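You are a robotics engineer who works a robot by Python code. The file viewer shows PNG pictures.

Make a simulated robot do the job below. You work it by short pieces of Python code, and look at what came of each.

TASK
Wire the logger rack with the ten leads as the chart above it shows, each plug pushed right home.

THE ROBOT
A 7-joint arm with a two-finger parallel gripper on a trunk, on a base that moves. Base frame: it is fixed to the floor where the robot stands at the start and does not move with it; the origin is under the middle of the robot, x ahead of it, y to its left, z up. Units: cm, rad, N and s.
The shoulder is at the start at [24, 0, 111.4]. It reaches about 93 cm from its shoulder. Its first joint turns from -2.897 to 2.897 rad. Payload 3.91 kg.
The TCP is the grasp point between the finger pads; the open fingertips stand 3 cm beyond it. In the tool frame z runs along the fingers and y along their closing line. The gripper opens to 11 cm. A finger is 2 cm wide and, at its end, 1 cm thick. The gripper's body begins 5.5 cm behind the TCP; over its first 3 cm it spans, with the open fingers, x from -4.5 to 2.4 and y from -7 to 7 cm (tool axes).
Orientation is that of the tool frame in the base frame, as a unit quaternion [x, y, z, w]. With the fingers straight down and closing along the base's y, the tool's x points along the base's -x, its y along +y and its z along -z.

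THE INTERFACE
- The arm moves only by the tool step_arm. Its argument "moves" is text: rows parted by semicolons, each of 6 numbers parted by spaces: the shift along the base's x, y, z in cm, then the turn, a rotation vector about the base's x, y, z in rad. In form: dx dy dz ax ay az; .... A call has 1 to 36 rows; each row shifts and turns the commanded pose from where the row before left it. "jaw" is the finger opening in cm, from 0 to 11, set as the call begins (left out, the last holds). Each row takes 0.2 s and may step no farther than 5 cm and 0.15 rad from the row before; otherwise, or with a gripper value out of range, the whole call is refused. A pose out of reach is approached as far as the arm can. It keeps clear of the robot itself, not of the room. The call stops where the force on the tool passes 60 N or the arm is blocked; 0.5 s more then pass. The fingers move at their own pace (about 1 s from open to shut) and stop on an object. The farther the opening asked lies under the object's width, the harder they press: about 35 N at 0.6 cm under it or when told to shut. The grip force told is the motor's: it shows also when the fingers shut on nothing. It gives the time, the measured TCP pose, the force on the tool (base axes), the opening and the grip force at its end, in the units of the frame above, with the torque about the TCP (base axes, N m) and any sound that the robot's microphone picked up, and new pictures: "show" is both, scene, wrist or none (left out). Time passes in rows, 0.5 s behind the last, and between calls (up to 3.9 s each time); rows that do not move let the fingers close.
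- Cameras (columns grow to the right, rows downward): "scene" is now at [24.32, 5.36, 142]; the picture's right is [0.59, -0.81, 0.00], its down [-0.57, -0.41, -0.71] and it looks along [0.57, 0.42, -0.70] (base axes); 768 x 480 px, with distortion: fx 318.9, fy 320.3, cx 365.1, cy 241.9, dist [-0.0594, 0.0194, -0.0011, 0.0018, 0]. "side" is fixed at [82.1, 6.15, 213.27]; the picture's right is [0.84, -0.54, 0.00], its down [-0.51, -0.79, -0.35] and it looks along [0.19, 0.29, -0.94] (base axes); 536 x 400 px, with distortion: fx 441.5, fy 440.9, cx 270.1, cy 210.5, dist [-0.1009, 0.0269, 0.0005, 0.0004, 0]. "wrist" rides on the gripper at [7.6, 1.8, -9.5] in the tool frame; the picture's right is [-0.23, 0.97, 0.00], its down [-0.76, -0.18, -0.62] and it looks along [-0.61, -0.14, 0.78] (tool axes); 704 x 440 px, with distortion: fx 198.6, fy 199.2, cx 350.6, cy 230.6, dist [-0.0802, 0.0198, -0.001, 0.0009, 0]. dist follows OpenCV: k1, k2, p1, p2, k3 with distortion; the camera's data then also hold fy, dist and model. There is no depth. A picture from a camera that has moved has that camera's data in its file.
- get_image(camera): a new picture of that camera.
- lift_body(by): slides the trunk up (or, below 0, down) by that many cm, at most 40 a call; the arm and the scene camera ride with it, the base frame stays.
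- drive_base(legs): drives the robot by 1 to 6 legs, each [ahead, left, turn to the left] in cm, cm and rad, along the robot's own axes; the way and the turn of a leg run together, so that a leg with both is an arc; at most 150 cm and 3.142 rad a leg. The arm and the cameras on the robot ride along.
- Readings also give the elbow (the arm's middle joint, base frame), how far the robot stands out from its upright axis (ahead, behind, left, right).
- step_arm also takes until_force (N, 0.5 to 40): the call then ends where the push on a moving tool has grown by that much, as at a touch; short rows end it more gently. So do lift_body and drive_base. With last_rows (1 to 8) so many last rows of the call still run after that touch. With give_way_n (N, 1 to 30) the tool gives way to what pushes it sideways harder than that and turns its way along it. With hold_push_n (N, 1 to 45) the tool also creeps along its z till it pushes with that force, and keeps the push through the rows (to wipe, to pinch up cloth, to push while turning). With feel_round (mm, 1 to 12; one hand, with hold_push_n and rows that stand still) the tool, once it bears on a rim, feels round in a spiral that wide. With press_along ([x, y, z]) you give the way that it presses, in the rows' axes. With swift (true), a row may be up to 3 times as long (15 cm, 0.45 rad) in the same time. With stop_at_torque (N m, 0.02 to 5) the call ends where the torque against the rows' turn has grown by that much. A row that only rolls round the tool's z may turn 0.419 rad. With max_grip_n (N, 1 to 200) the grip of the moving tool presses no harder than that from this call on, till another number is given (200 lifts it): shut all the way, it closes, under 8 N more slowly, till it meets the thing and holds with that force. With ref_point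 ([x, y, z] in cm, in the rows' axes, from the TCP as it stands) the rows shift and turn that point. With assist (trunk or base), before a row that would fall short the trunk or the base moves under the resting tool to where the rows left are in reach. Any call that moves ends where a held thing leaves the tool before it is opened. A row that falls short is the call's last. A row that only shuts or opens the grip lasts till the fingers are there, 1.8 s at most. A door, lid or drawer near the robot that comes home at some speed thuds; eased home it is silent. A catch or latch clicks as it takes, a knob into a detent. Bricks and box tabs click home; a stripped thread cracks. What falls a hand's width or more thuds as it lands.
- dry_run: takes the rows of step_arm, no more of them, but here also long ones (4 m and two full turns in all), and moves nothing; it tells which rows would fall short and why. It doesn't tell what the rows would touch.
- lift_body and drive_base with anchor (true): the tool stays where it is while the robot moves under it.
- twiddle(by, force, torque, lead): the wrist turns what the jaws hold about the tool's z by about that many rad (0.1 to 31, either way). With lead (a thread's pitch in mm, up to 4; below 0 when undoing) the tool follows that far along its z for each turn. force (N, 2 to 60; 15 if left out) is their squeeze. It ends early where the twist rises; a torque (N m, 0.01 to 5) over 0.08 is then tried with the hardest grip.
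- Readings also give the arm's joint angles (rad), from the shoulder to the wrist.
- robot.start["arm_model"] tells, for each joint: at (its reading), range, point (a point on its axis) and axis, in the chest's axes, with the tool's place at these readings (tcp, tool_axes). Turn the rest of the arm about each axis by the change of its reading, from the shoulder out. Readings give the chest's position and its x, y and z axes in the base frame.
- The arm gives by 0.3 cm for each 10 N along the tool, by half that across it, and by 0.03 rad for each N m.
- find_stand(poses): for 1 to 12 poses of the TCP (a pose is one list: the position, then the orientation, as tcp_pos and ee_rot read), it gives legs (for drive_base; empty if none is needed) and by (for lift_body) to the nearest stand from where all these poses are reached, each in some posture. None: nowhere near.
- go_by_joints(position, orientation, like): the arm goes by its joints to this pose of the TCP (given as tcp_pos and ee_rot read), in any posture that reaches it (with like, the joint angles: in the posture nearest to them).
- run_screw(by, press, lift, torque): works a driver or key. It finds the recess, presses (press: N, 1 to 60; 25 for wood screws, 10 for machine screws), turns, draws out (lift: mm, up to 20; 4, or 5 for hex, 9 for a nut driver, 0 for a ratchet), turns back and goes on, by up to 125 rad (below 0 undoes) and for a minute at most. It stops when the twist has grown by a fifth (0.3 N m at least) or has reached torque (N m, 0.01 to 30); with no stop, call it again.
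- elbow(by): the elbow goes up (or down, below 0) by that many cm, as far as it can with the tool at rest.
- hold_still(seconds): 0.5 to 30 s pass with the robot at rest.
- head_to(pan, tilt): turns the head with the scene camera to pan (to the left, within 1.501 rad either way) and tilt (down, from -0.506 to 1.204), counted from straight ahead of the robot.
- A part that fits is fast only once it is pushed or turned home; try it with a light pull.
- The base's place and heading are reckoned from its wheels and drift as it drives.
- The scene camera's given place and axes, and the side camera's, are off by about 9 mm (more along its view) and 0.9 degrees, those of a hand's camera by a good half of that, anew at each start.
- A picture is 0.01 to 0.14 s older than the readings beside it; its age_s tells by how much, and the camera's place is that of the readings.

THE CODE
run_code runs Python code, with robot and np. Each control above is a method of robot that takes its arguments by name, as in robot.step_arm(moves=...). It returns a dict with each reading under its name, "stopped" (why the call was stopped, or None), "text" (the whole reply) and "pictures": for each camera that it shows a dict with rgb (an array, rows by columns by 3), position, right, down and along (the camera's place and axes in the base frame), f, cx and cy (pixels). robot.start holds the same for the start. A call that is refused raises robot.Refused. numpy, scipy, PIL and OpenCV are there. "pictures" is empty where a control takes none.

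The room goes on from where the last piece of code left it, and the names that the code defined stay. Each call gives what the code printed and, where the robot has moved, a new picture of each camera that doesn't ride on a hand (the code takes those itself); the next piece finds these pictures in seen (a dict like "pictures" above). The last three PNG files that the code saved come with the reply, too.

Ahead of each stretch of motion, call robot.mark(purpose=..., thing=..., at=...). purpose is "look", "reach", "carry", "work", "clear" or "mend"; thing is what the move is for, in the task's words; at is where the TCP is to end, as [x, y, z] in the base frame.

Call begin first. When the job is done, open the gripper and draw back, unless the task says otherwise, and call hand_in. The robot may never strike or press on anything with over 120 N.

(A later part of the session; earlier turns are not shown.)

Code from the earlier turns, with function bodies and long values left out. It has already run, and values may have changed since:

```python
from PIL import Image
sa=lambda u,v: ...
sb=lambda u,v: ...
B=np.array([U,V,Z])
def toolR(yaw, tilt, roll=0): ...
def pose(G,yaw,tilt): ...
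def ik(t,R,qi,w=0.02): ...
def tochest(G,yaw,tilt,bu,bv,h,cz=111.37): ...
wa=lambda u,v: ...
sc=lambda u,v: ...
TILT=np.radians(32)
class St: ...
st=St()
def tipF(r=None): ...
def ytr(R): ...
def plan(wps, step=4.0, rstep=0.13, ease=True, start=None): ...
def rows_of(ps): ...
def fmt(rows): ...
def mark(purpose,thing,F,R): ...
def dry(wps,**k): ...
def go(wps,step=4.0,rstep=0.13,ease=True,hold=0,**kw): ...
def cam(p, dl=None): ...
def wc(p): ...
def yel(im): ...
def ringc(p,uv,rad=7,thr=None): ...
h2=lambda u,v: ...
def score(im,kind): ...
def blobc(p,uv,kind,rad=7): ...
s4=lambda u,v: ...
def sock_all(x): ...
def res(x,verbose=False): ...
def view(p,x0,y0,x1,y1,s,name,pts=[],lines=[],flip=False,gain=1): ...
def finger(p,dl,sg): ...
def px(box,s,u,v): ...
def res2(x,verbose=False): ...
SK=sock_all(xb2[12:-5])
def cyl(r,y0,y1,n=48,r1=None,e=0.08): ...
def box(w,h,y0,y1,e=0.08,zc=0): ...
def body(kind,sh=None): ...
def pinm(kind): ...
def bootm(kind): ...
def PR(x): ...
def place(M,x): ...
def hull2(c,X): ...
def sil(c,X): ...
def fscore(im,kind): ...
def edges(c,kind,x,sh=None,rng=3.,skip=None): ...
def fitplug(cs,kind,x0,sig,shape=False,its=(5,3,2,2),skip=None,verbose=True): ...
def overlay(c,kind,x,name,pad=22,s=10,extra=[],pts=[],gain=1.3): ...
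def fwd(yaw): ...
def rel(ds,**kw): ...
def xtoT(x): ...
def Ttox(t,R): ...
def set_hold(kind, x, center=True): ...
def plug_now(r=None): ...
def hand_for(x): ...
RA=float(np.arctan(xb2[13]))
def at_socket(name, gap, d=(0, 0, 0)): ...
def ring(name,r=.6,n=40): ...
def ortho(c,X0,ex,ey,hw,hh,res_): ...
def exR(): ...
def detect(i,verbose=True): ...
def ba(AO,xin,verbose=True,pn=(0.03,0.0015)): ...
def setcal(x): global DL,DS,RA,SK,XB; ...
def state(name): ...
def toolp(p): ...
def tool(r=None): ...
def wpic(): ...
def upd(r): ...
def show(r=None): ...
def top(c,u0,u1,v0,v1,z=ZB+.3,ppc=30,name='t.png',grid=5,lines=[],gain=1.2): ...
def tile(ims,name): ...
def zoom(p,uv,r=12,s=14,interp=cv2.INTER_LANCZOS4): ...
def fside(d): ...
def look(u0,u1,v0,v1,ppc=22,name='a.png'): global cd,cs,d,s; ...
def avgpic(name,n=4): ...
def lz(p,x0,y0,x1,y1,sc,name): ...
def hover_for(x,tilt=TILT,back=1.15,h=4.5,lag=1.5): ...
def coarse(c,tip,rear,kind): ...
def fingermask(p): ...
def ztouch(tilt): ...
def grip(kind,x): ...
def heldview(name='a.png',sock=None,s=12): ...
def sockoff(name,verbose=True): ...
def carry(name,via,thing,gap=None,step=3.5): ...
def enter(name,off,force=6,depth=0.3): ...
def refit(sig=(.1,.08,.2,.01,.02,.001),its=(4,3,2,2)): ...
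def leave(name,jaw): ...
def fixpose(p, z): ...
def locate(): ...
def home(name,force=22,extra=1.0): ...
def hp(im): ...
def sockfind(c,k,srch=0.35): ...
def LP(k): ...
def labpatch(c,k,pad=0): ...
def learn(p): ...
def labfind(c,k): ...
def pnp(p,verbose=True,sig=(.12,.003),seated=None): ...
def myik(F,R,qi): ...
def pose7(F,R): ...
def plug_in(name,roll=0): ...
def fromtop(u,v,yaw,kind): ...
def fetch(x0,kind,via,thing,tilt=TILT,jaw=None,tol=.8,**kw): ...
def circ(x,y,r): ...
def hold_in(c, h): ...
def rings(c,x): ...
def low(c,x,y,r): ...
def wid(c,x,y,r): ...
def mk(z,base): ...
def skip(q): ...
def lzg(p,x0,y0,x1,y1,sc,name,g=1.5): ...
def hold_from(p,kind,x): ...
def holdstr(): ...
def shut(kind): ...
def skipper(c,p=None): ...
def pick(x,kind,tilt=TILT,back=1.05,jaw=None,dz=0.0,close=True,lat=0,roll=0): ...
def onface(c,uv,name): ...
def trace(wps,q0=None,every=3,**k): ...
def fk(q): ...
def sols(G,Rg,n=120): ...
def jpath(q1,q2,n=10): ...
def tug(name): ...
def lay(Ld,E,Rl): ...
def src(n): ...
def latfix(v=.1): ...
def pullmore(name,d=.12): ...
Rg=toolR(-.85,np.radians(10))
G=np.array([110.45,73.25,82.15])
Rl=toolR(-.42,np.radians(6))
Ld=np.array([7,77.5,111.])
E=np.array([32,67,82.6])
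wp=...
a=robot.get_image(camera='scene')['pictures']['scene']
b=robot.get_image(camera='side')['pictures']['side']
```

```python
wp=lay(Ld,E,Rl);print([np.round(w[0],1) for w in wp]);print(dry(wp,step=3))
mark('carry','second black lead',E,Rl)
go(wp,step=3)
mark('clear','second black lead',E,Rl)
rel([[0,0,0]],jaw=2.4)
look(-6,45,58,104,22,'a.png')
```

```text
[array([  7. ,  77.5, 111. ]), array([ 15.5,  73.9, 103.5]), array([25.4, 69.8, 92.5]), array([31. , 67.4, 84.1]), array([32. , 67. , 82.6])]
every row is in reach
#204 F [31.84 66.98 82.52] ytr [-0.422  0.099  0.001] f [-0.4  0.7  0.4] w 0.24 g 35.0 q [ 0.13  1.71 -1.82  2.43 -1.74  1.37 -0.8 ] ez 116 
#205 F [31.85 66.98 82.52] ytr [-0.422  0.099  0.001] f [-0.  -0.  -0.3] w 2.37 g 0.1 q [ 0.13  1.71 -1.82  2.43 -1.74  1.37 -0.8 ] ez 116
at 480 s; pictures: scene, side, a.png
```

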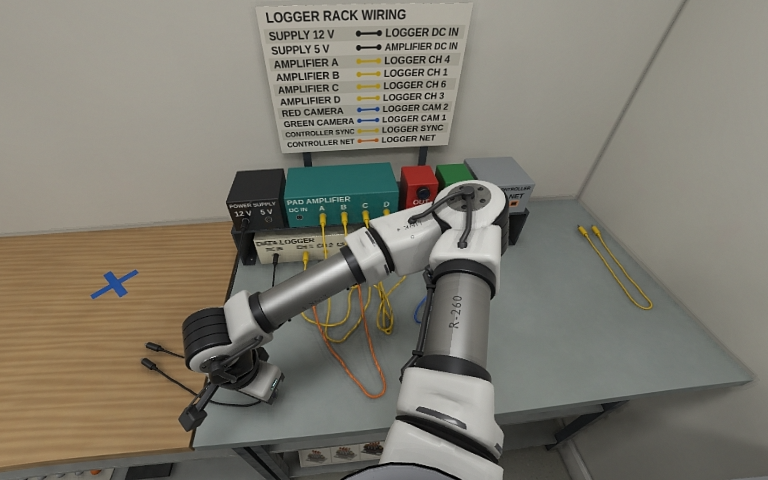

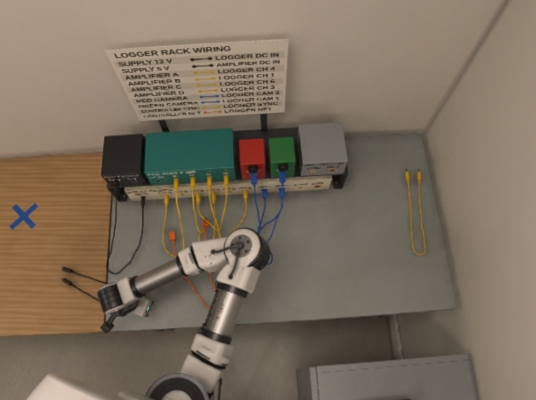

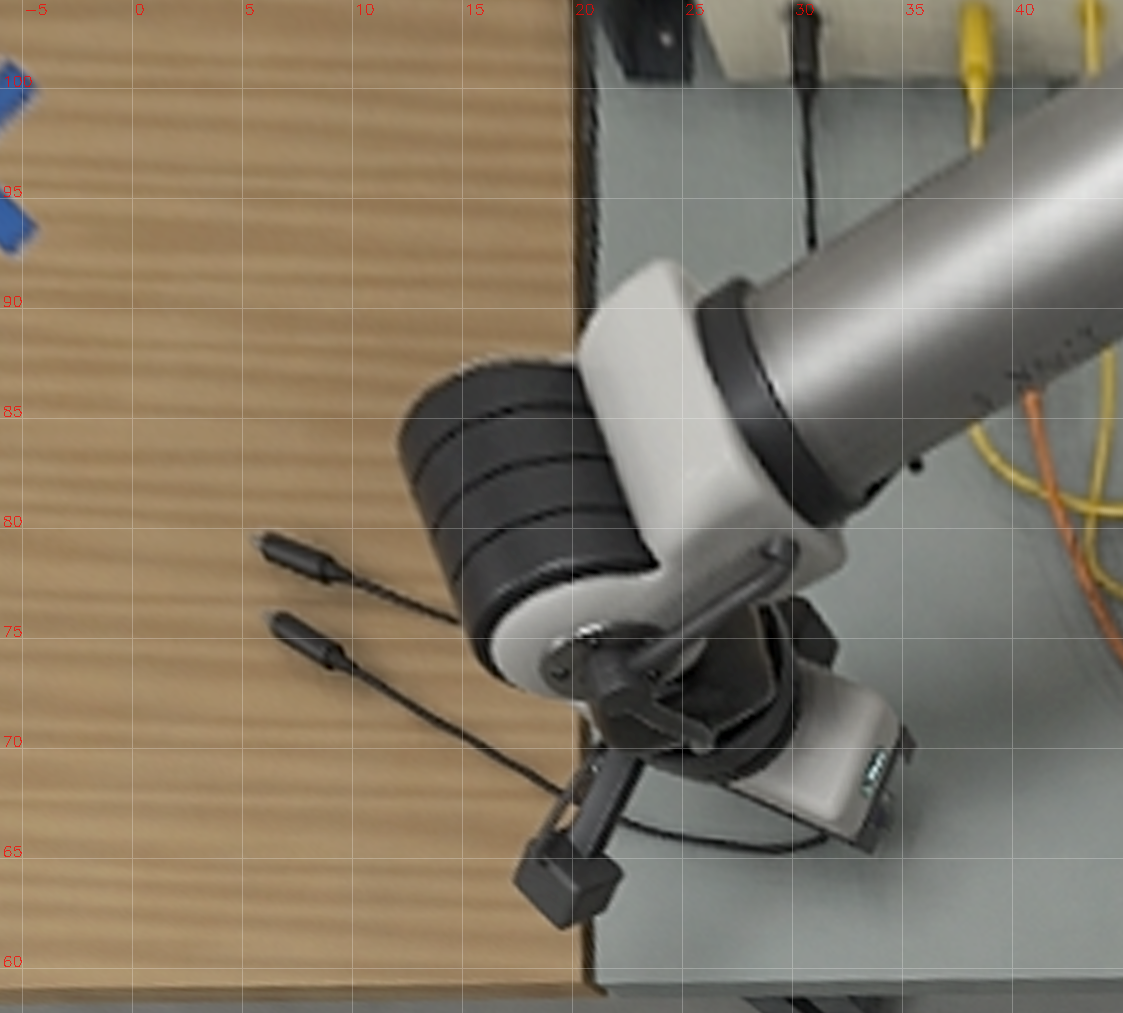

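```python
x0=fromtop(7.5,78.6,1.15,'k')
wp=[((31.5,67.2,87),Rl),((20,72,89),toolR(.4,.35))]
x=fetch(x0,'k',wp,'second black lead, plug for AMPLIFIER DC IN',jaw=2.4)
```

```text
#206 F [ 8.56 78.18 87.16] ytr [ 1.149  0.563 -0.003] f [ 0.   0.6 -0.2] w 2.37 g 0.1 q [-0.16  1.72 -1.79  2.   -1.92  0.87 -2.35] ez 116 
   pnp: nothing
fit [ 6.282 79.126 82.63   1.19  -0.     0.   ] n [63] med 0.15
at 484 s; pictures: scene, side, b.png
```

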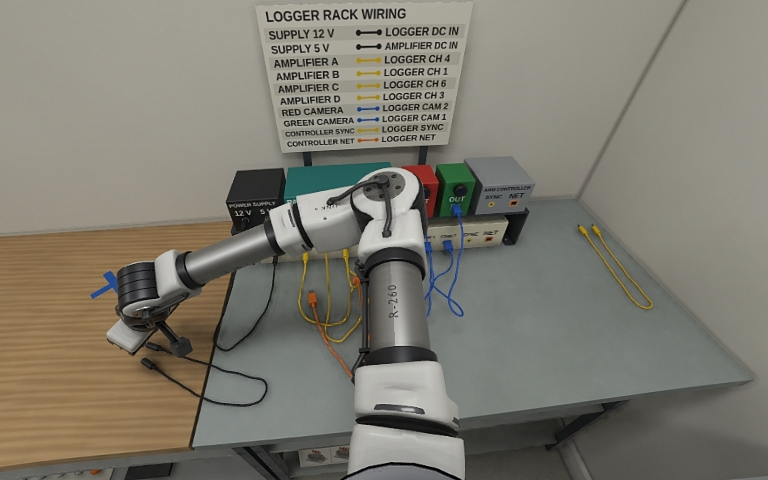

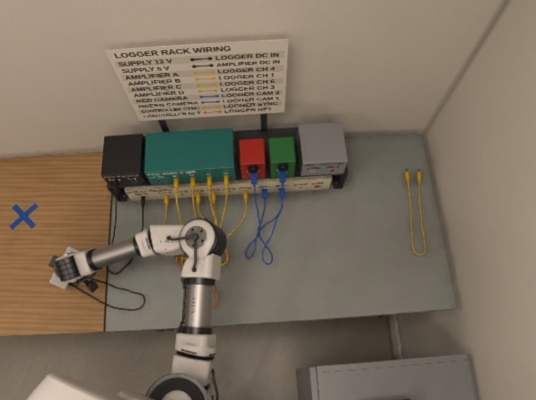

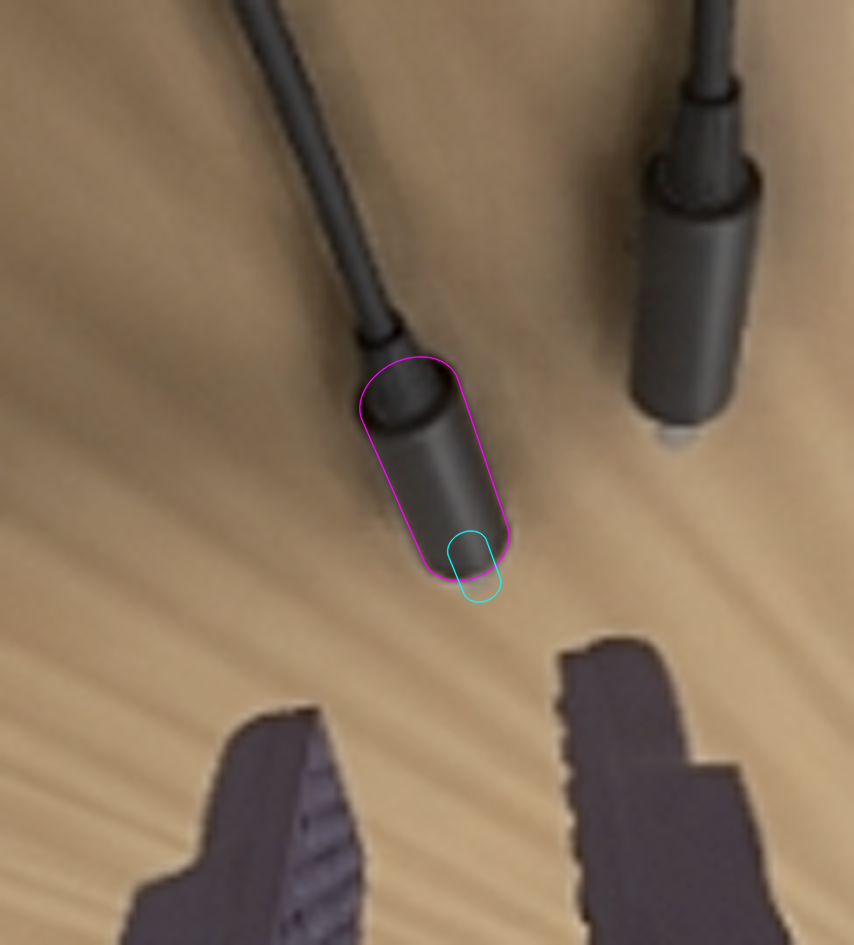

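```python
pick(x,'k');latfix()
assert 1.05<st.r['width']<1.25
via=[((9,79,89),toolR(1.1,TILT)),((20,82,98.5),toolR(.65,TILT)),((35,89,99),toolR(.12,TILT))]
carry('ADC',via,'second black lead, AMPLIFIER DC IN')
locate();state('ADC');heldview('a.png','ADC')
```

```text
#207 F [ 7.28 78.86 82.41] ytr [1.183 0.559 0.003] f [-0.3  1.   0. ] w 2.38 g 0.0 q [-0.21  1.65 -1.86  1.92 -1.98  0.81 -2.4 ] ez 113 ['stopped in row 6: the force on the tool changed by as much a']
fit [ 6.217 79.169 82.506  1.21   0.    -0.   ] n [52] med 0.14
#208 F [ 7.28 78.86 82.4 ] ytr [1.183 0.559 0.004] f [0.3 0.  0. ] w 1.17 g 35.0 q [-0.21  1.65 -1.86  1.92 -1.98  0.81 -2.4 ] ez 113 
   hold [0.  1.1 0.1]
#209 F [38.87 97.83 96.75] ytr [ 0.013  0.556 -0.003] f [0.2 0.  0.6] w 1.17 g 35.0 q [ 0.34  1.86 -1.64  1.92 -1.85  1.22 -1.85] ez 121 
   plug-socket: du -0.004 gap 1.726 dz 0.311 ang [ 0.003 -0.002 -0.003]
   pnp 12v* 5V 5v* c* d* red* green* ldc* CH2 ch2* ch4* ch6* [ 0.08 -0.02 -0.04] sd [0.02 0.02 0.01] res 0.36
   plug-socket: du 0.071 gap 1.750 dz 0.272 ang [ 0.003 -0.003 -0.002]
at 491 s; pictures: scene, side, a.png
```

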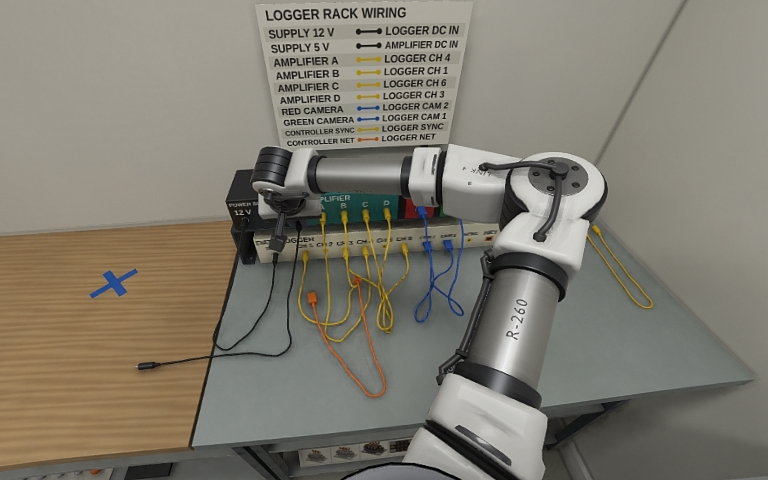

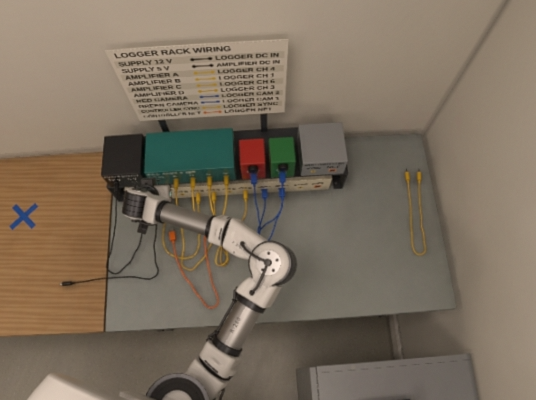

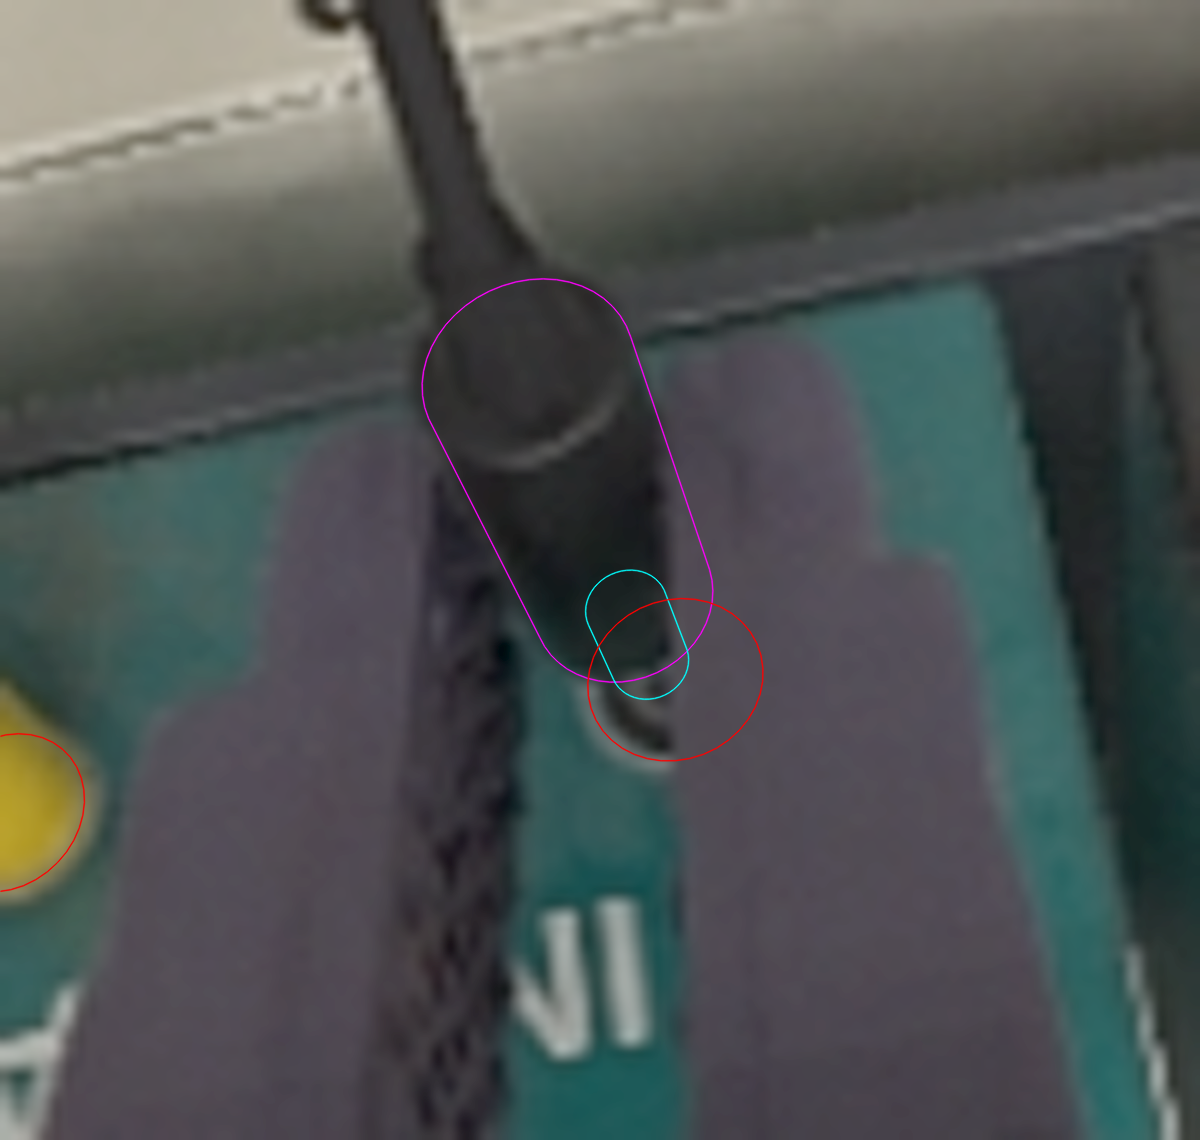

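```python
def pullnow():
    r=st.r;return float((B@np.array(r.get('mean force',r['contact_force'])))@fwd(RA))
def seat(name):
    st.heard=[];ok=plug_in(name)
    if not ok and st.heard:
        if pullnow()<.8: pullmore(name,.13)
        g=state(name)[1];ok=pullnow()>.8 and -.35<g<.25
        print('   pull',round(pullnow(),1))
        if ok: st.seated[name]=st.hold[0]
    print(name,'seated' if ok else 'NOT seated');return ok
seat('ADC');heldview('b.png','ADC')
look(-6,45,58,104,22,'a.png')
```

```text
plug-socket: du 0.071 gap 1.750 dz 0.272 ang [ 0.003 -0.003 -0.002]
#210 F [38.78 98.13 96.33] ytr [ 0.015  0.556 -0.003] f [ 1.6  0.9 -0.3] w 1.17 g 35.2 q [ 0.33  1.86 -1.64  1.91 -1.86  1.22 -1.85] ez 121 
   pnp 12v* 5V 5v* c* d* red* green* ldc* CH2 ch2* ch3* ch4* CH5 [-0.02 -0.02  0.07] sd [0.01 0.02 0.01] res 0.32
   plug-socket: du -0.119 gap 1.442 dz -0.046 ang [ 0.004 -0.002 -0.002]
#211 F [38.75 99.22 96.35] ytr [0.018 0.554 0.001] f [-1.7 -4.7  0. ] w 1.17 g 34.8 q [ 0.32  1.85 -1.65  1.87 -1.85  1.21 -1.89] ez 121 
   pnp 12v* 5v* c* d* red* green* ldc* CH2 ch2* ch3* ch4* CH5 [ 0.05 -0.04  0.03] sd [0.01 0.02 0.01] res 0.12
   plug-socket: du -0.061 gap 0.379 dz -0.061 ang [ 0.008 -0.006 -0.   ]
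   plug-socket: du -0.061 gap 0.379 dz -0.061 ang [ 0.008 -0.006 -0.   ]
#212 F [38.86 99.8  96.42] ytr [ 0.013  0.536 -0.001] f [  1.3 -25.   -0.5] w 1.17 g 34.9 q [ 0.3   1.85 -1.65  1.83 -1.83  1.21 -1.91] ez 121 ['heard: snap']
#213 F [38.87 99.73 96.45] ytr [0.017 0.56  0.001] f [-1.8  1.5 -0.2] w 1.17 g 35.7 q [ 0.31  1.85 -1.65  1.86 -1.86  1.2  -1.89] ez 121 
   pnp 12v* 5V 5v* c* d* red* ldc* CH2 ch2* ch3* ch4* CH5 [-0.07 -0.02 -0.07] sd [0.02 0.02 0.01] res 0.36
   plug-socket: du -0.058 gap -0.158 dz -0.059 ang [0.007 0.001 0.   ]
    ADC ['heard: snap'] pull 1.5 gap -0.16
ADC seated
at 497 s; pictures: scene, side, b.png, a.png
```

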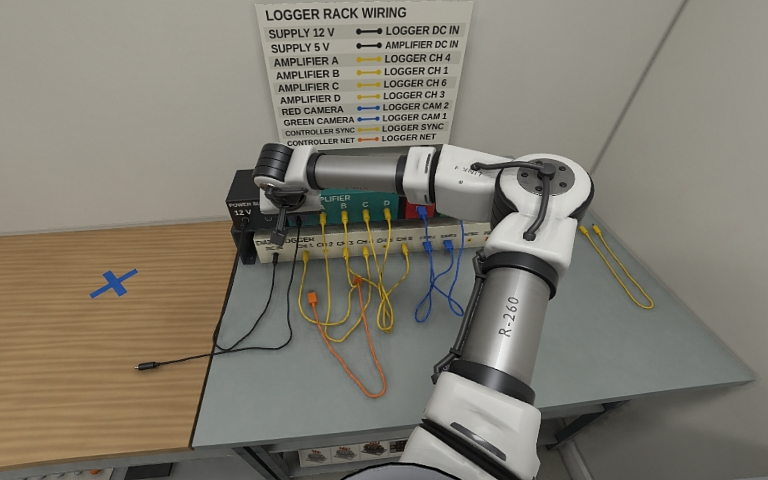

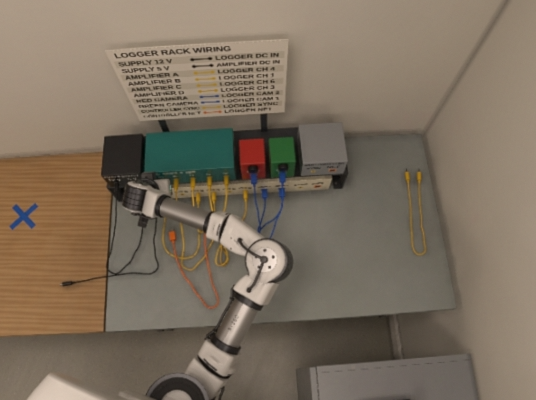

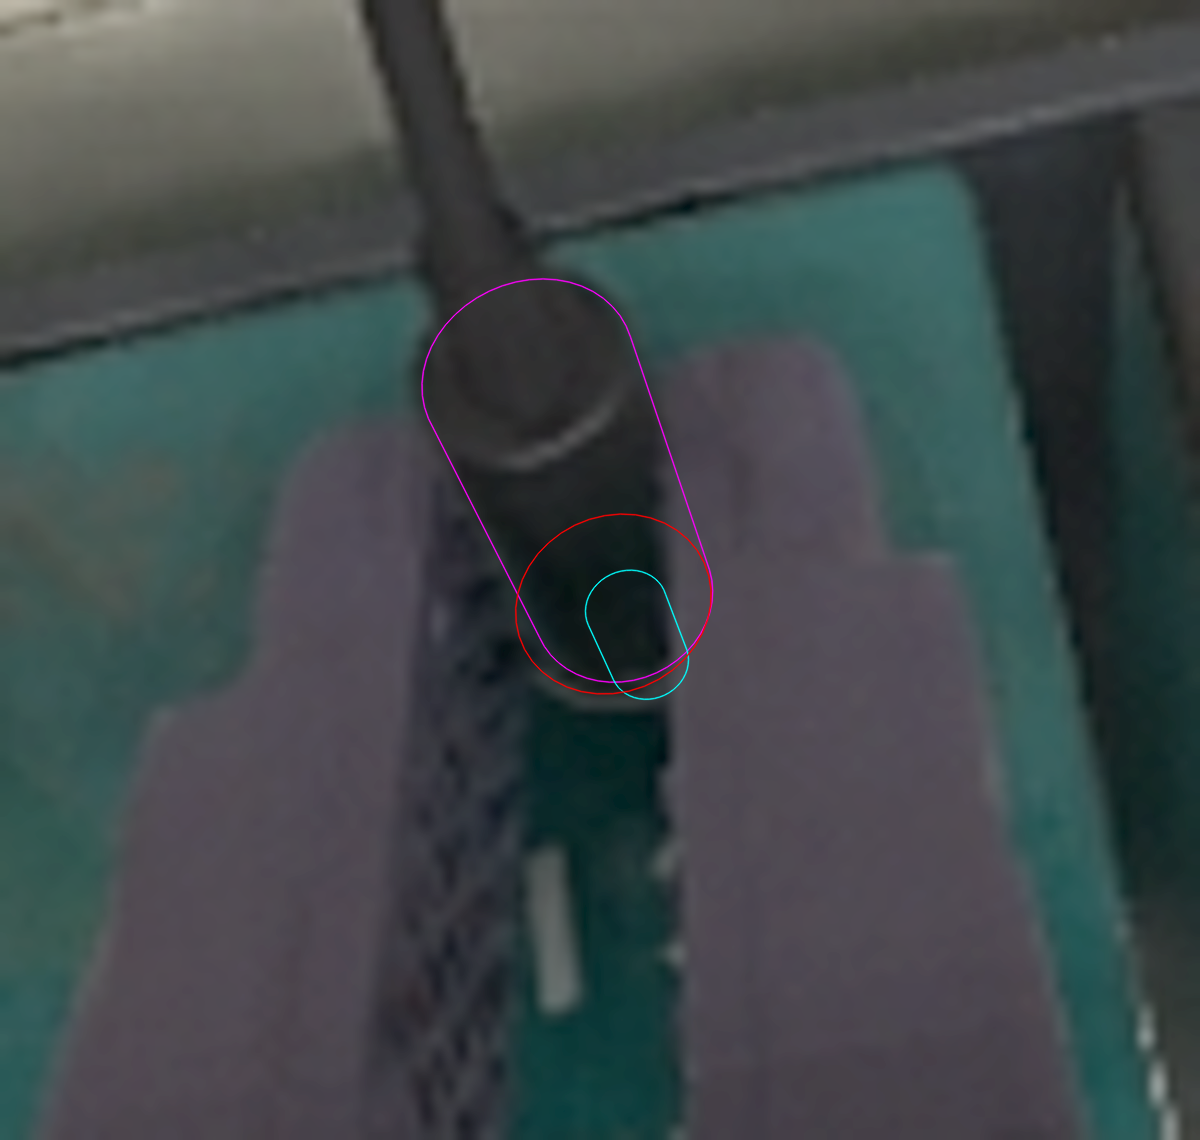

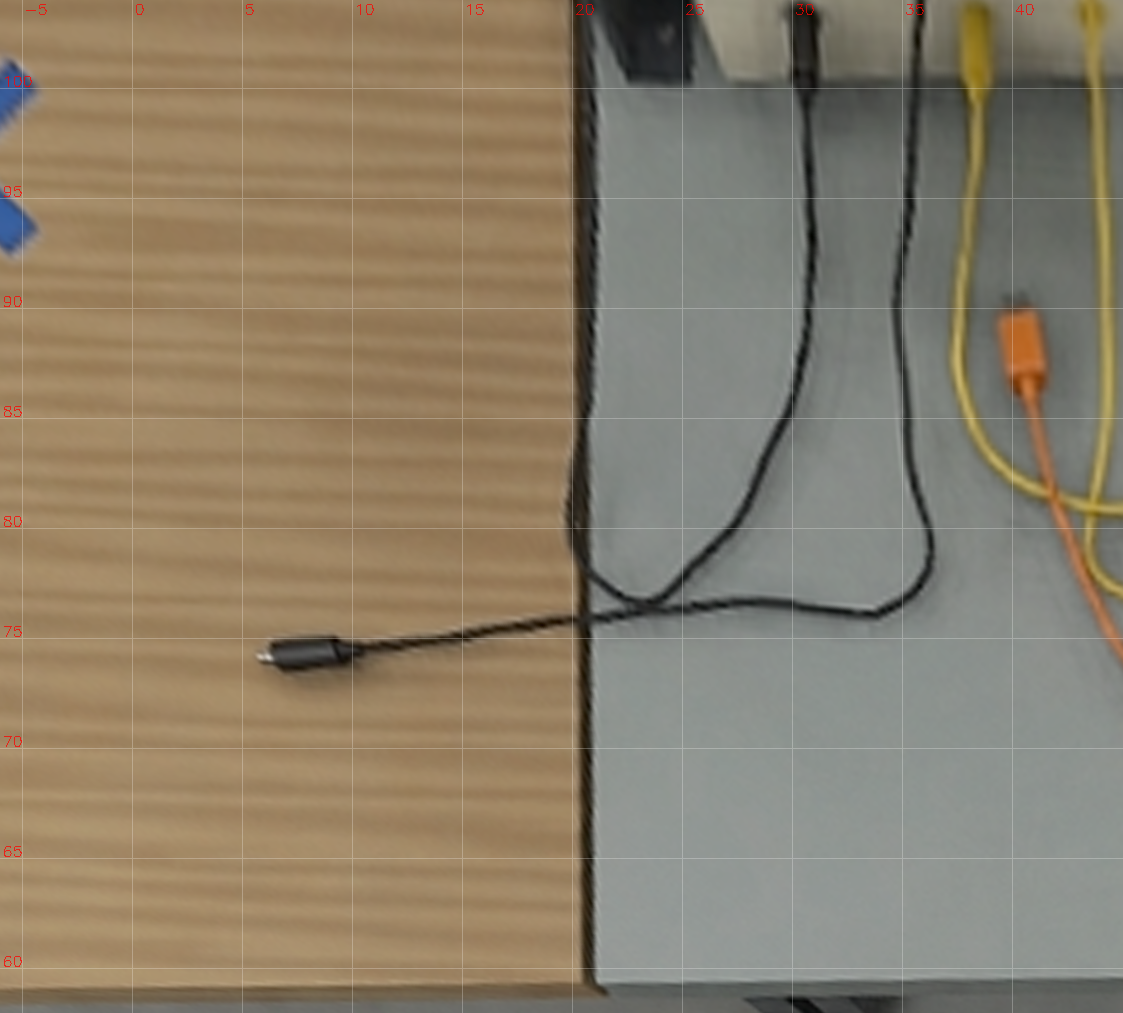

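```python
x0=fromtop(7.85,74.3,1.64,'k')
t,R=tool();F=tipF()
wp0=[(F+[0,-1,1.8],R),(F+[0,-6,4.5],R),((24,83,100),toolR(.7,TILT)),((13,76,92),toolR(1.45,TILT))]
H=hover_for(x0);print(dry(wp0+[H,(H[0]+[-1.5,0,-4.5],H[1])]));print(np.round(trace(wp0+[H,(H[0]+[-1.5,0,-4.5],H[1])],every=100),2))
if dry(wp0+[H])=='every row is in reach':
    wp=leave('ADC',2.65)+wp0[2:]
    x=fetch(x0,'k',wp,'second black lead, plug for SUPPLY 5 V')
```

```text
would fall short: row 17 (row 17: joint 7 at its end (1 is at the shoulder); short by 3.8 cm and 0.035 rad; another posture of the arm reaches the last pose; with assist the robot looks for a place from which the rows are in reach)
0 [38.8 99.7 96.4] 0.02 [ 0.31  1.85 -1.65  1.86 -1.86  1.2  -1.89] 0.0
16 [ 9.4 74.6 87.3] 1.62 [-0.11  1.78 -1.82  2.01 -1.57  0.7  -3.  ] 0.48
17 [ 8.  74.4 84. ] 1.64 [-0.2   1.81 -1.95  1.96 -1.57  0.58 -3.  ] 0.5
18 [ 7.5 74.4 82.5] 1.64 [-0.23  1.82 -1.99  1.93 -1.57  0.54 -3.  ] 0.39
[-0.23  1.82 -1.99  1.93 -1.57  0.54 -3.  ]
at 497 s; pictures: scene, side
```

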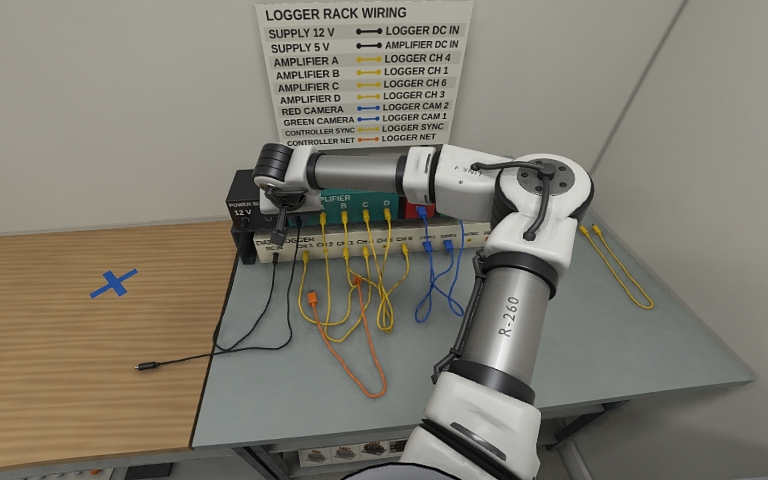

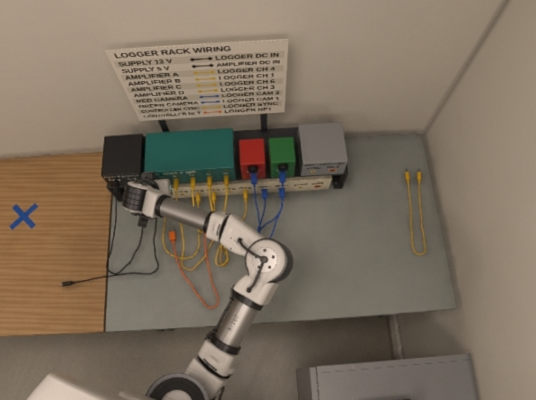

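```python
F1=np.array([33,88,102.]);R1=toolR(.3,TILT)
q1,e=myik(F1,R1,np.array(st.r['joint angles']));print(np.round(q1,2),e)
H2=(H[0]+[1.5,0,3.5],H[1])
q2,e=myik(H2[0],H2[1],[-.1,1.7,-1.75,2.0,1.4,-.8,.2]);print(np.round(q2,2),e)
jpath(q1,q2)
for Fq,Rq in [H,(H[0]+[-1.5,0,-4.5],H[1]),(SK['5V']-[0,1.1,0],toolR(0,TILT)),((52.5,65,82.2),toolR(1.57,.44)),((52.5,65,82.2),toolR(-1.57,.44)),((117,77.7,82.2),toolR(-1.5,.35))]:
    q,e=myik(Fq,Rq,q2);print(np.round(q,2),round(e,2))
```

```text
[ 0.4   1.92 -1.44  2.17 -1.73  1.24 -1.94] 6.8490725813017705e-06
[-0.04  1.68 -1.66  2.02  1.62 -0.88  0.03] 1.4201527773664405e-05
0.0 F [ 33.  88. 102.] cam [ 35.  74. 108.] wrist [ 37.  76. 122.]
0.1 F [ 26.  81. 100.] cam [ 29.  70. 110.] wrist [ 35.  76. 121.]
0.2 F [ 19.  75. 102.] cam [ 24.  68. 115.] wrist [ 34.  77. 120.]
0.3 F [ 14.  72. 106.] cam [ 21.  69. 120.] wrist [ 33.  77. 119.]
0.4 F [ 10.  71. 111.] cam [ 19.  74. 123.] wrist [ 32.  77. 118.]
0.5 F [  7.  74. 113.] cam [ 18.  81. 123.] wrist [ 30.  77. 117.]
0.6 F [  5.  78. 113.] cam [ 18.  86. 118.] wrist [ 29.  77. 116.]
0.7 F [  5.  82. 109.] cam [ 19.  88. 111.] wrist [ 27.  77. 114.]
0.8 F [  6.  83. 103.] cam [ 21.  86. 104.] wrist [ 26.  76. 113.]
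0.9 F [ 8. 80. 96.] cam [23. 80. 98.] wrist [ 24.  76. 112.]
1.0 F [11. 74. 91.] cam [25. 73. 96.] wrist [ 23.  75. 110.]
[-0.1   1.64 -1.73  1.98  1.54 -0.84  0.05] 0.0
[-0.15  1.57 -1.8   1.92  1.45 -0.8   0.07] 0.0
[ 0.13  1.88 -1.69  1.79  1.29 -1.24  1.36] 0.0
[ 1.25  1.77 -1.94  2.51  1.76 -0.88 -0.89] 0.0
[ 0.29  2.16 -2.17  2.57  1.52 -1.2  -3.  ] 0.13
[ 0.95  1.6  -1.95  0.7   1.6  -1.13  0.92] 0.0
at 497 s; pictures: none, as the robot has not moved
```

```python
wp=leave('ADC',2.65)+[(F1,R1)]
go(wp)
mark('reach','second black lead, plug for SUPPLY 5 V',*H2)
pos,ori=pose7(*H2)
r=upd(robot.go_by_joints(position=pos,orientation=ori,like=[float(v) for v in q2]));show()
locate();c=wc(st.p)
x=fitplug([c],'k',x0,np.array((0.4,0.4,0.01,0.15,0.01,0.01)),its=(7,4,3,2));overlay(c,'k',x,'a.png',pad=40,s=8)
```

```text
#214 F [38.91 99.71 96.36] ytr [ 0.015  0.561 -0.   ] f [-1.2  1.1 -0.5] w 2.64 g 0.0 q [ 0.31  1.85 -1.65  1.86 -1.86  1.2  -1.89] ez 121 
#215 F [ 32.97  88.05 101.99] ytr [ 0.299  0.559 -0.003] f [0.1 0.  0.4] w 2.64 g 0.1 q [ 0.39  1.87 -1.42  2.17 -1.76  1.29 -1.95] ez 123 
#216 F [10.55 74.44 90.5 ] ytr [ 1.638  0.557 -0.   ] f [-0.3 -0.2  0.2] w 2.64 g 0.0 q [-0.04  1.65 -1.65  2.02  1.59 -0.91  0.04] ez 114 
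   pnp: nothing
fit [ 6.569 74.141 82.63   1.666 -0.    -0.   ] n [61] med 0.3
at 504 s; pictures: scene, side, a.png
```

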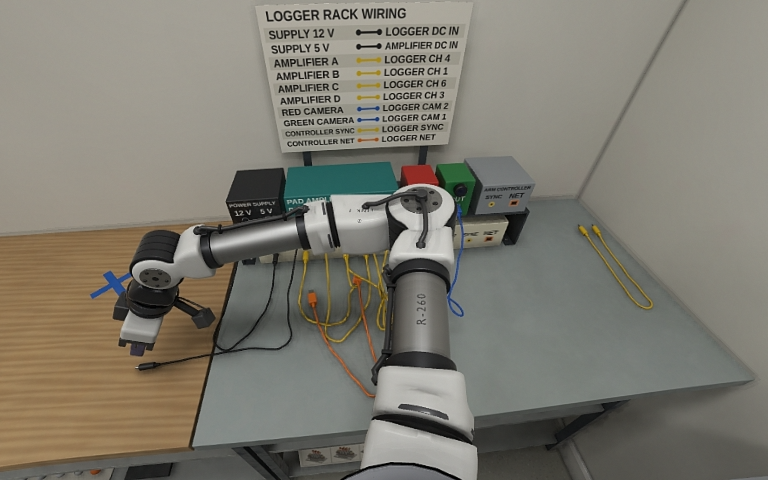

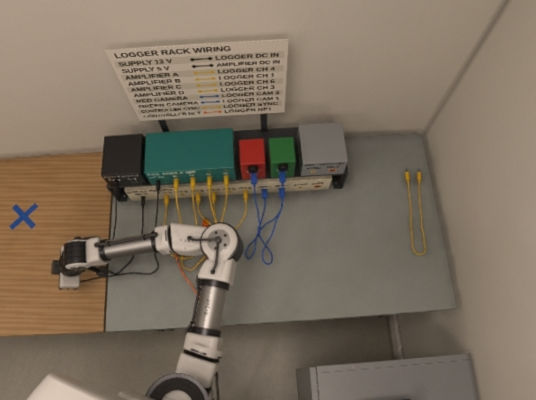

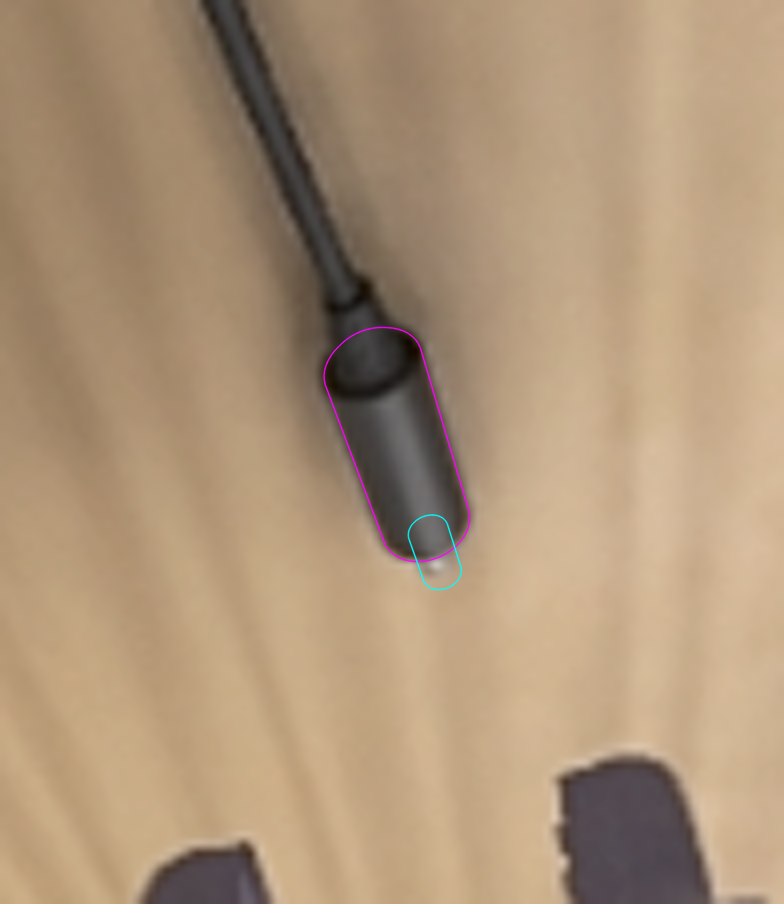

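```python
pick(x,'k');latfix()
assert 1.05<st.r['width']<1.25
via=[((10,75,89),toolR(1.55,TILT)),((19,80,98.5),toolR(.85,TILT)),((30,89,99),toolR(.15,TILT))]
carry('5V',via,'second black lead, SUPPLY 5 V')
locate();state('5V');heldview('a.png','5V')
```

```text
#217 F [ 7.63 74.25 82.64] ytr [1.665 0.559 0.   ] f [ 1.  -0.1  0.2] w 2.64 g 0.1 q [-0.14  1.54 -1.77  1.92  1.46 -0.84  0.02] ez 109 ['stopped in row 9: the force on the tool changed by as much a']
fit [ 6.478 74.069 82.743  1.661 -0.002 -0.   ] n [70] med 0.34
#218 F [ 7.62 74.24 82.64] ytr [1.665 0.56  0.   ] f [-0.2 -0.2  0.3] w 1.16 g 35.2 q [-0.14  1.54 -1.77  1.92  1.46 -0.84  0.02] ez 109 
   hold [0.   1.17 0.11]
#219 F [31.84 97.7  96.31] ytr [0.016 0.564 0.001] f [-0.4  0.   0.1] w 1.16 g 34.7 q [ 0.16  1.8  -1.61  1.86  1.22 -1.33  1.37] ez 119 
   plug-socket: du 0.025 gap 1.723 dz -0.123 ang [0.006 0.003 0.001]
   pnp 12v* adc* c* d* red* ldc* ch1* CH2 ch4* [-0.03 -0.11  0.04] sd [0.02 0.03 0.02] res 0.1
   plug-socket: du -0.004 gap 1.836 dz -0.083 ang [0.005 0.003 0.001]
at 513 s; pictures: scene, side, a.png
```

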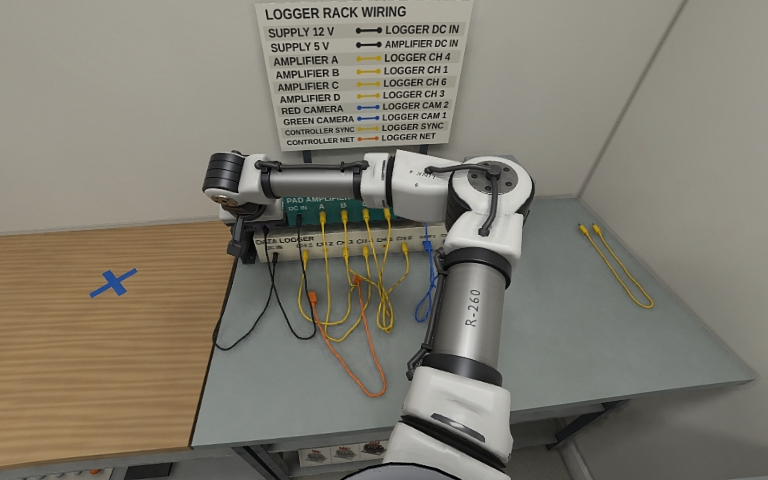

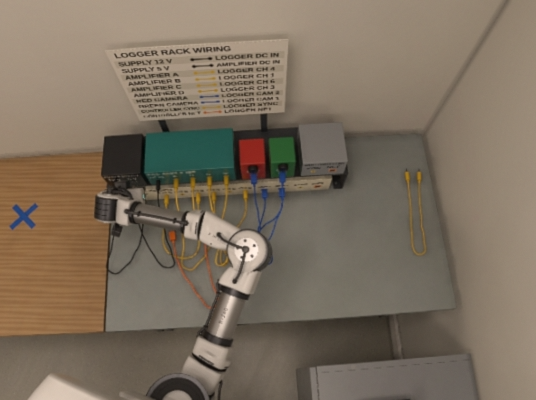

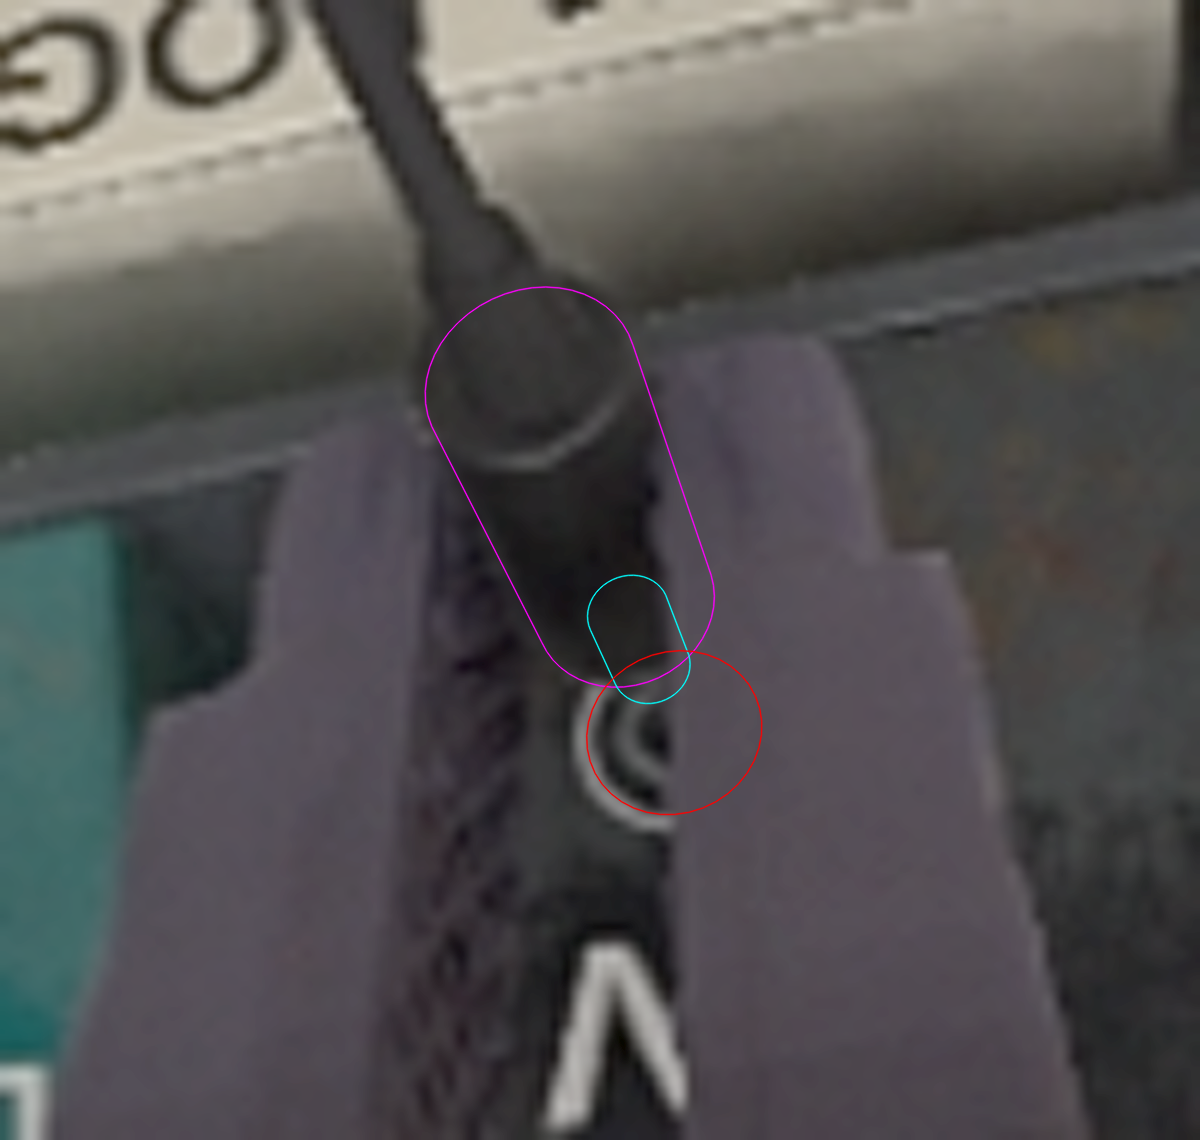

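```python
seat('5V');heldview('b.png','5V')
lzg(st.p,0,0,704,330,2,'a.png',1.2)
```

```text
plug-socket: du -0.004 gap 1.836 dz -0.083 ang [0.005 0.003 0.001]
#220 F [31.83 99.06 96.48] ytr [0.02  0.561 0.002] f [-1.1 -4.6 -0.9] w 1.16 g 34.8 q [ 0.15  1.8  -1.62  1.8   1.24 -1.31  1.33] ez 119 
   pnp 12v* adc* c* d* red* ldc* ch1* CH2 ch4* [-0.05 -0.03 -0.09] sd [0.01 0.03 0.02] res 0.09
   plug-socket: du -0.025 gap 0.395 dz -0.037 ang [ 0.008 -0.001  0.002]
   plug-socket: du -0.025 gap 0.395 dz -0.037 ang [ 0.008 -0.001  0.002]
#221 F [31.76 99.73 96.48] ytr [ 0.011  0.542 -0.002] f [  4.1 -24.   -1.3] w 1.16 g 34.8 q [ 0.13  1.79 -1.62  1.76  1.26 -1.32  1.3 ] ez 119 ['heard: snap']
#222 F [31.84 99.57 96.46] ytr [ 0.013  0.565 -0.002] f [-0.3  0.6 -0.4] w 1.16 g 35.3 q [ 0.14  1.79 -1.62  1.78  1.23 -1.31  1.32] ez 119 
   pnp 12v* adc* c* d* red* ldc* ch1* CH2 ch2* ch4* [-0.08  0.07 -0.07] sd [0.01 0.03 0.02] res 0.14
   plug-socket: du -0.035 gap -0.215 dz -0.040 ang [ 0.004  0.003 -0.003]
    5V ['heard: snap'] pull 0.6 gap -0.22
#223 F [31.83 99.64 96.41] ytr [ 0.014  0.569 -0.002] f [-1.7  4.3 -0.2] w 1.16 g 34.9 q [ 0.14  1.79 -1.62  1.79  1.23 -1.31  1.33] ez 119 
   pnp 12v* adc* c* d* red* ldc* ch1* CH2 ch4* [-0.07  0.01 -0.03] sd [0.01 0.03 0.02] res 0.09
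   plug-socket: du -0.037 gap -0.220 dz -0.043 ang [ 0.006  0.008 -0.001]
   plug-socket: du -0.037 gap -0.220 dz -0.043 ang [ 0.006  0.008 -0.001]
   pull 4.4
5V seated
at 519 s; pictures: scene, side, b.png, a.png
```

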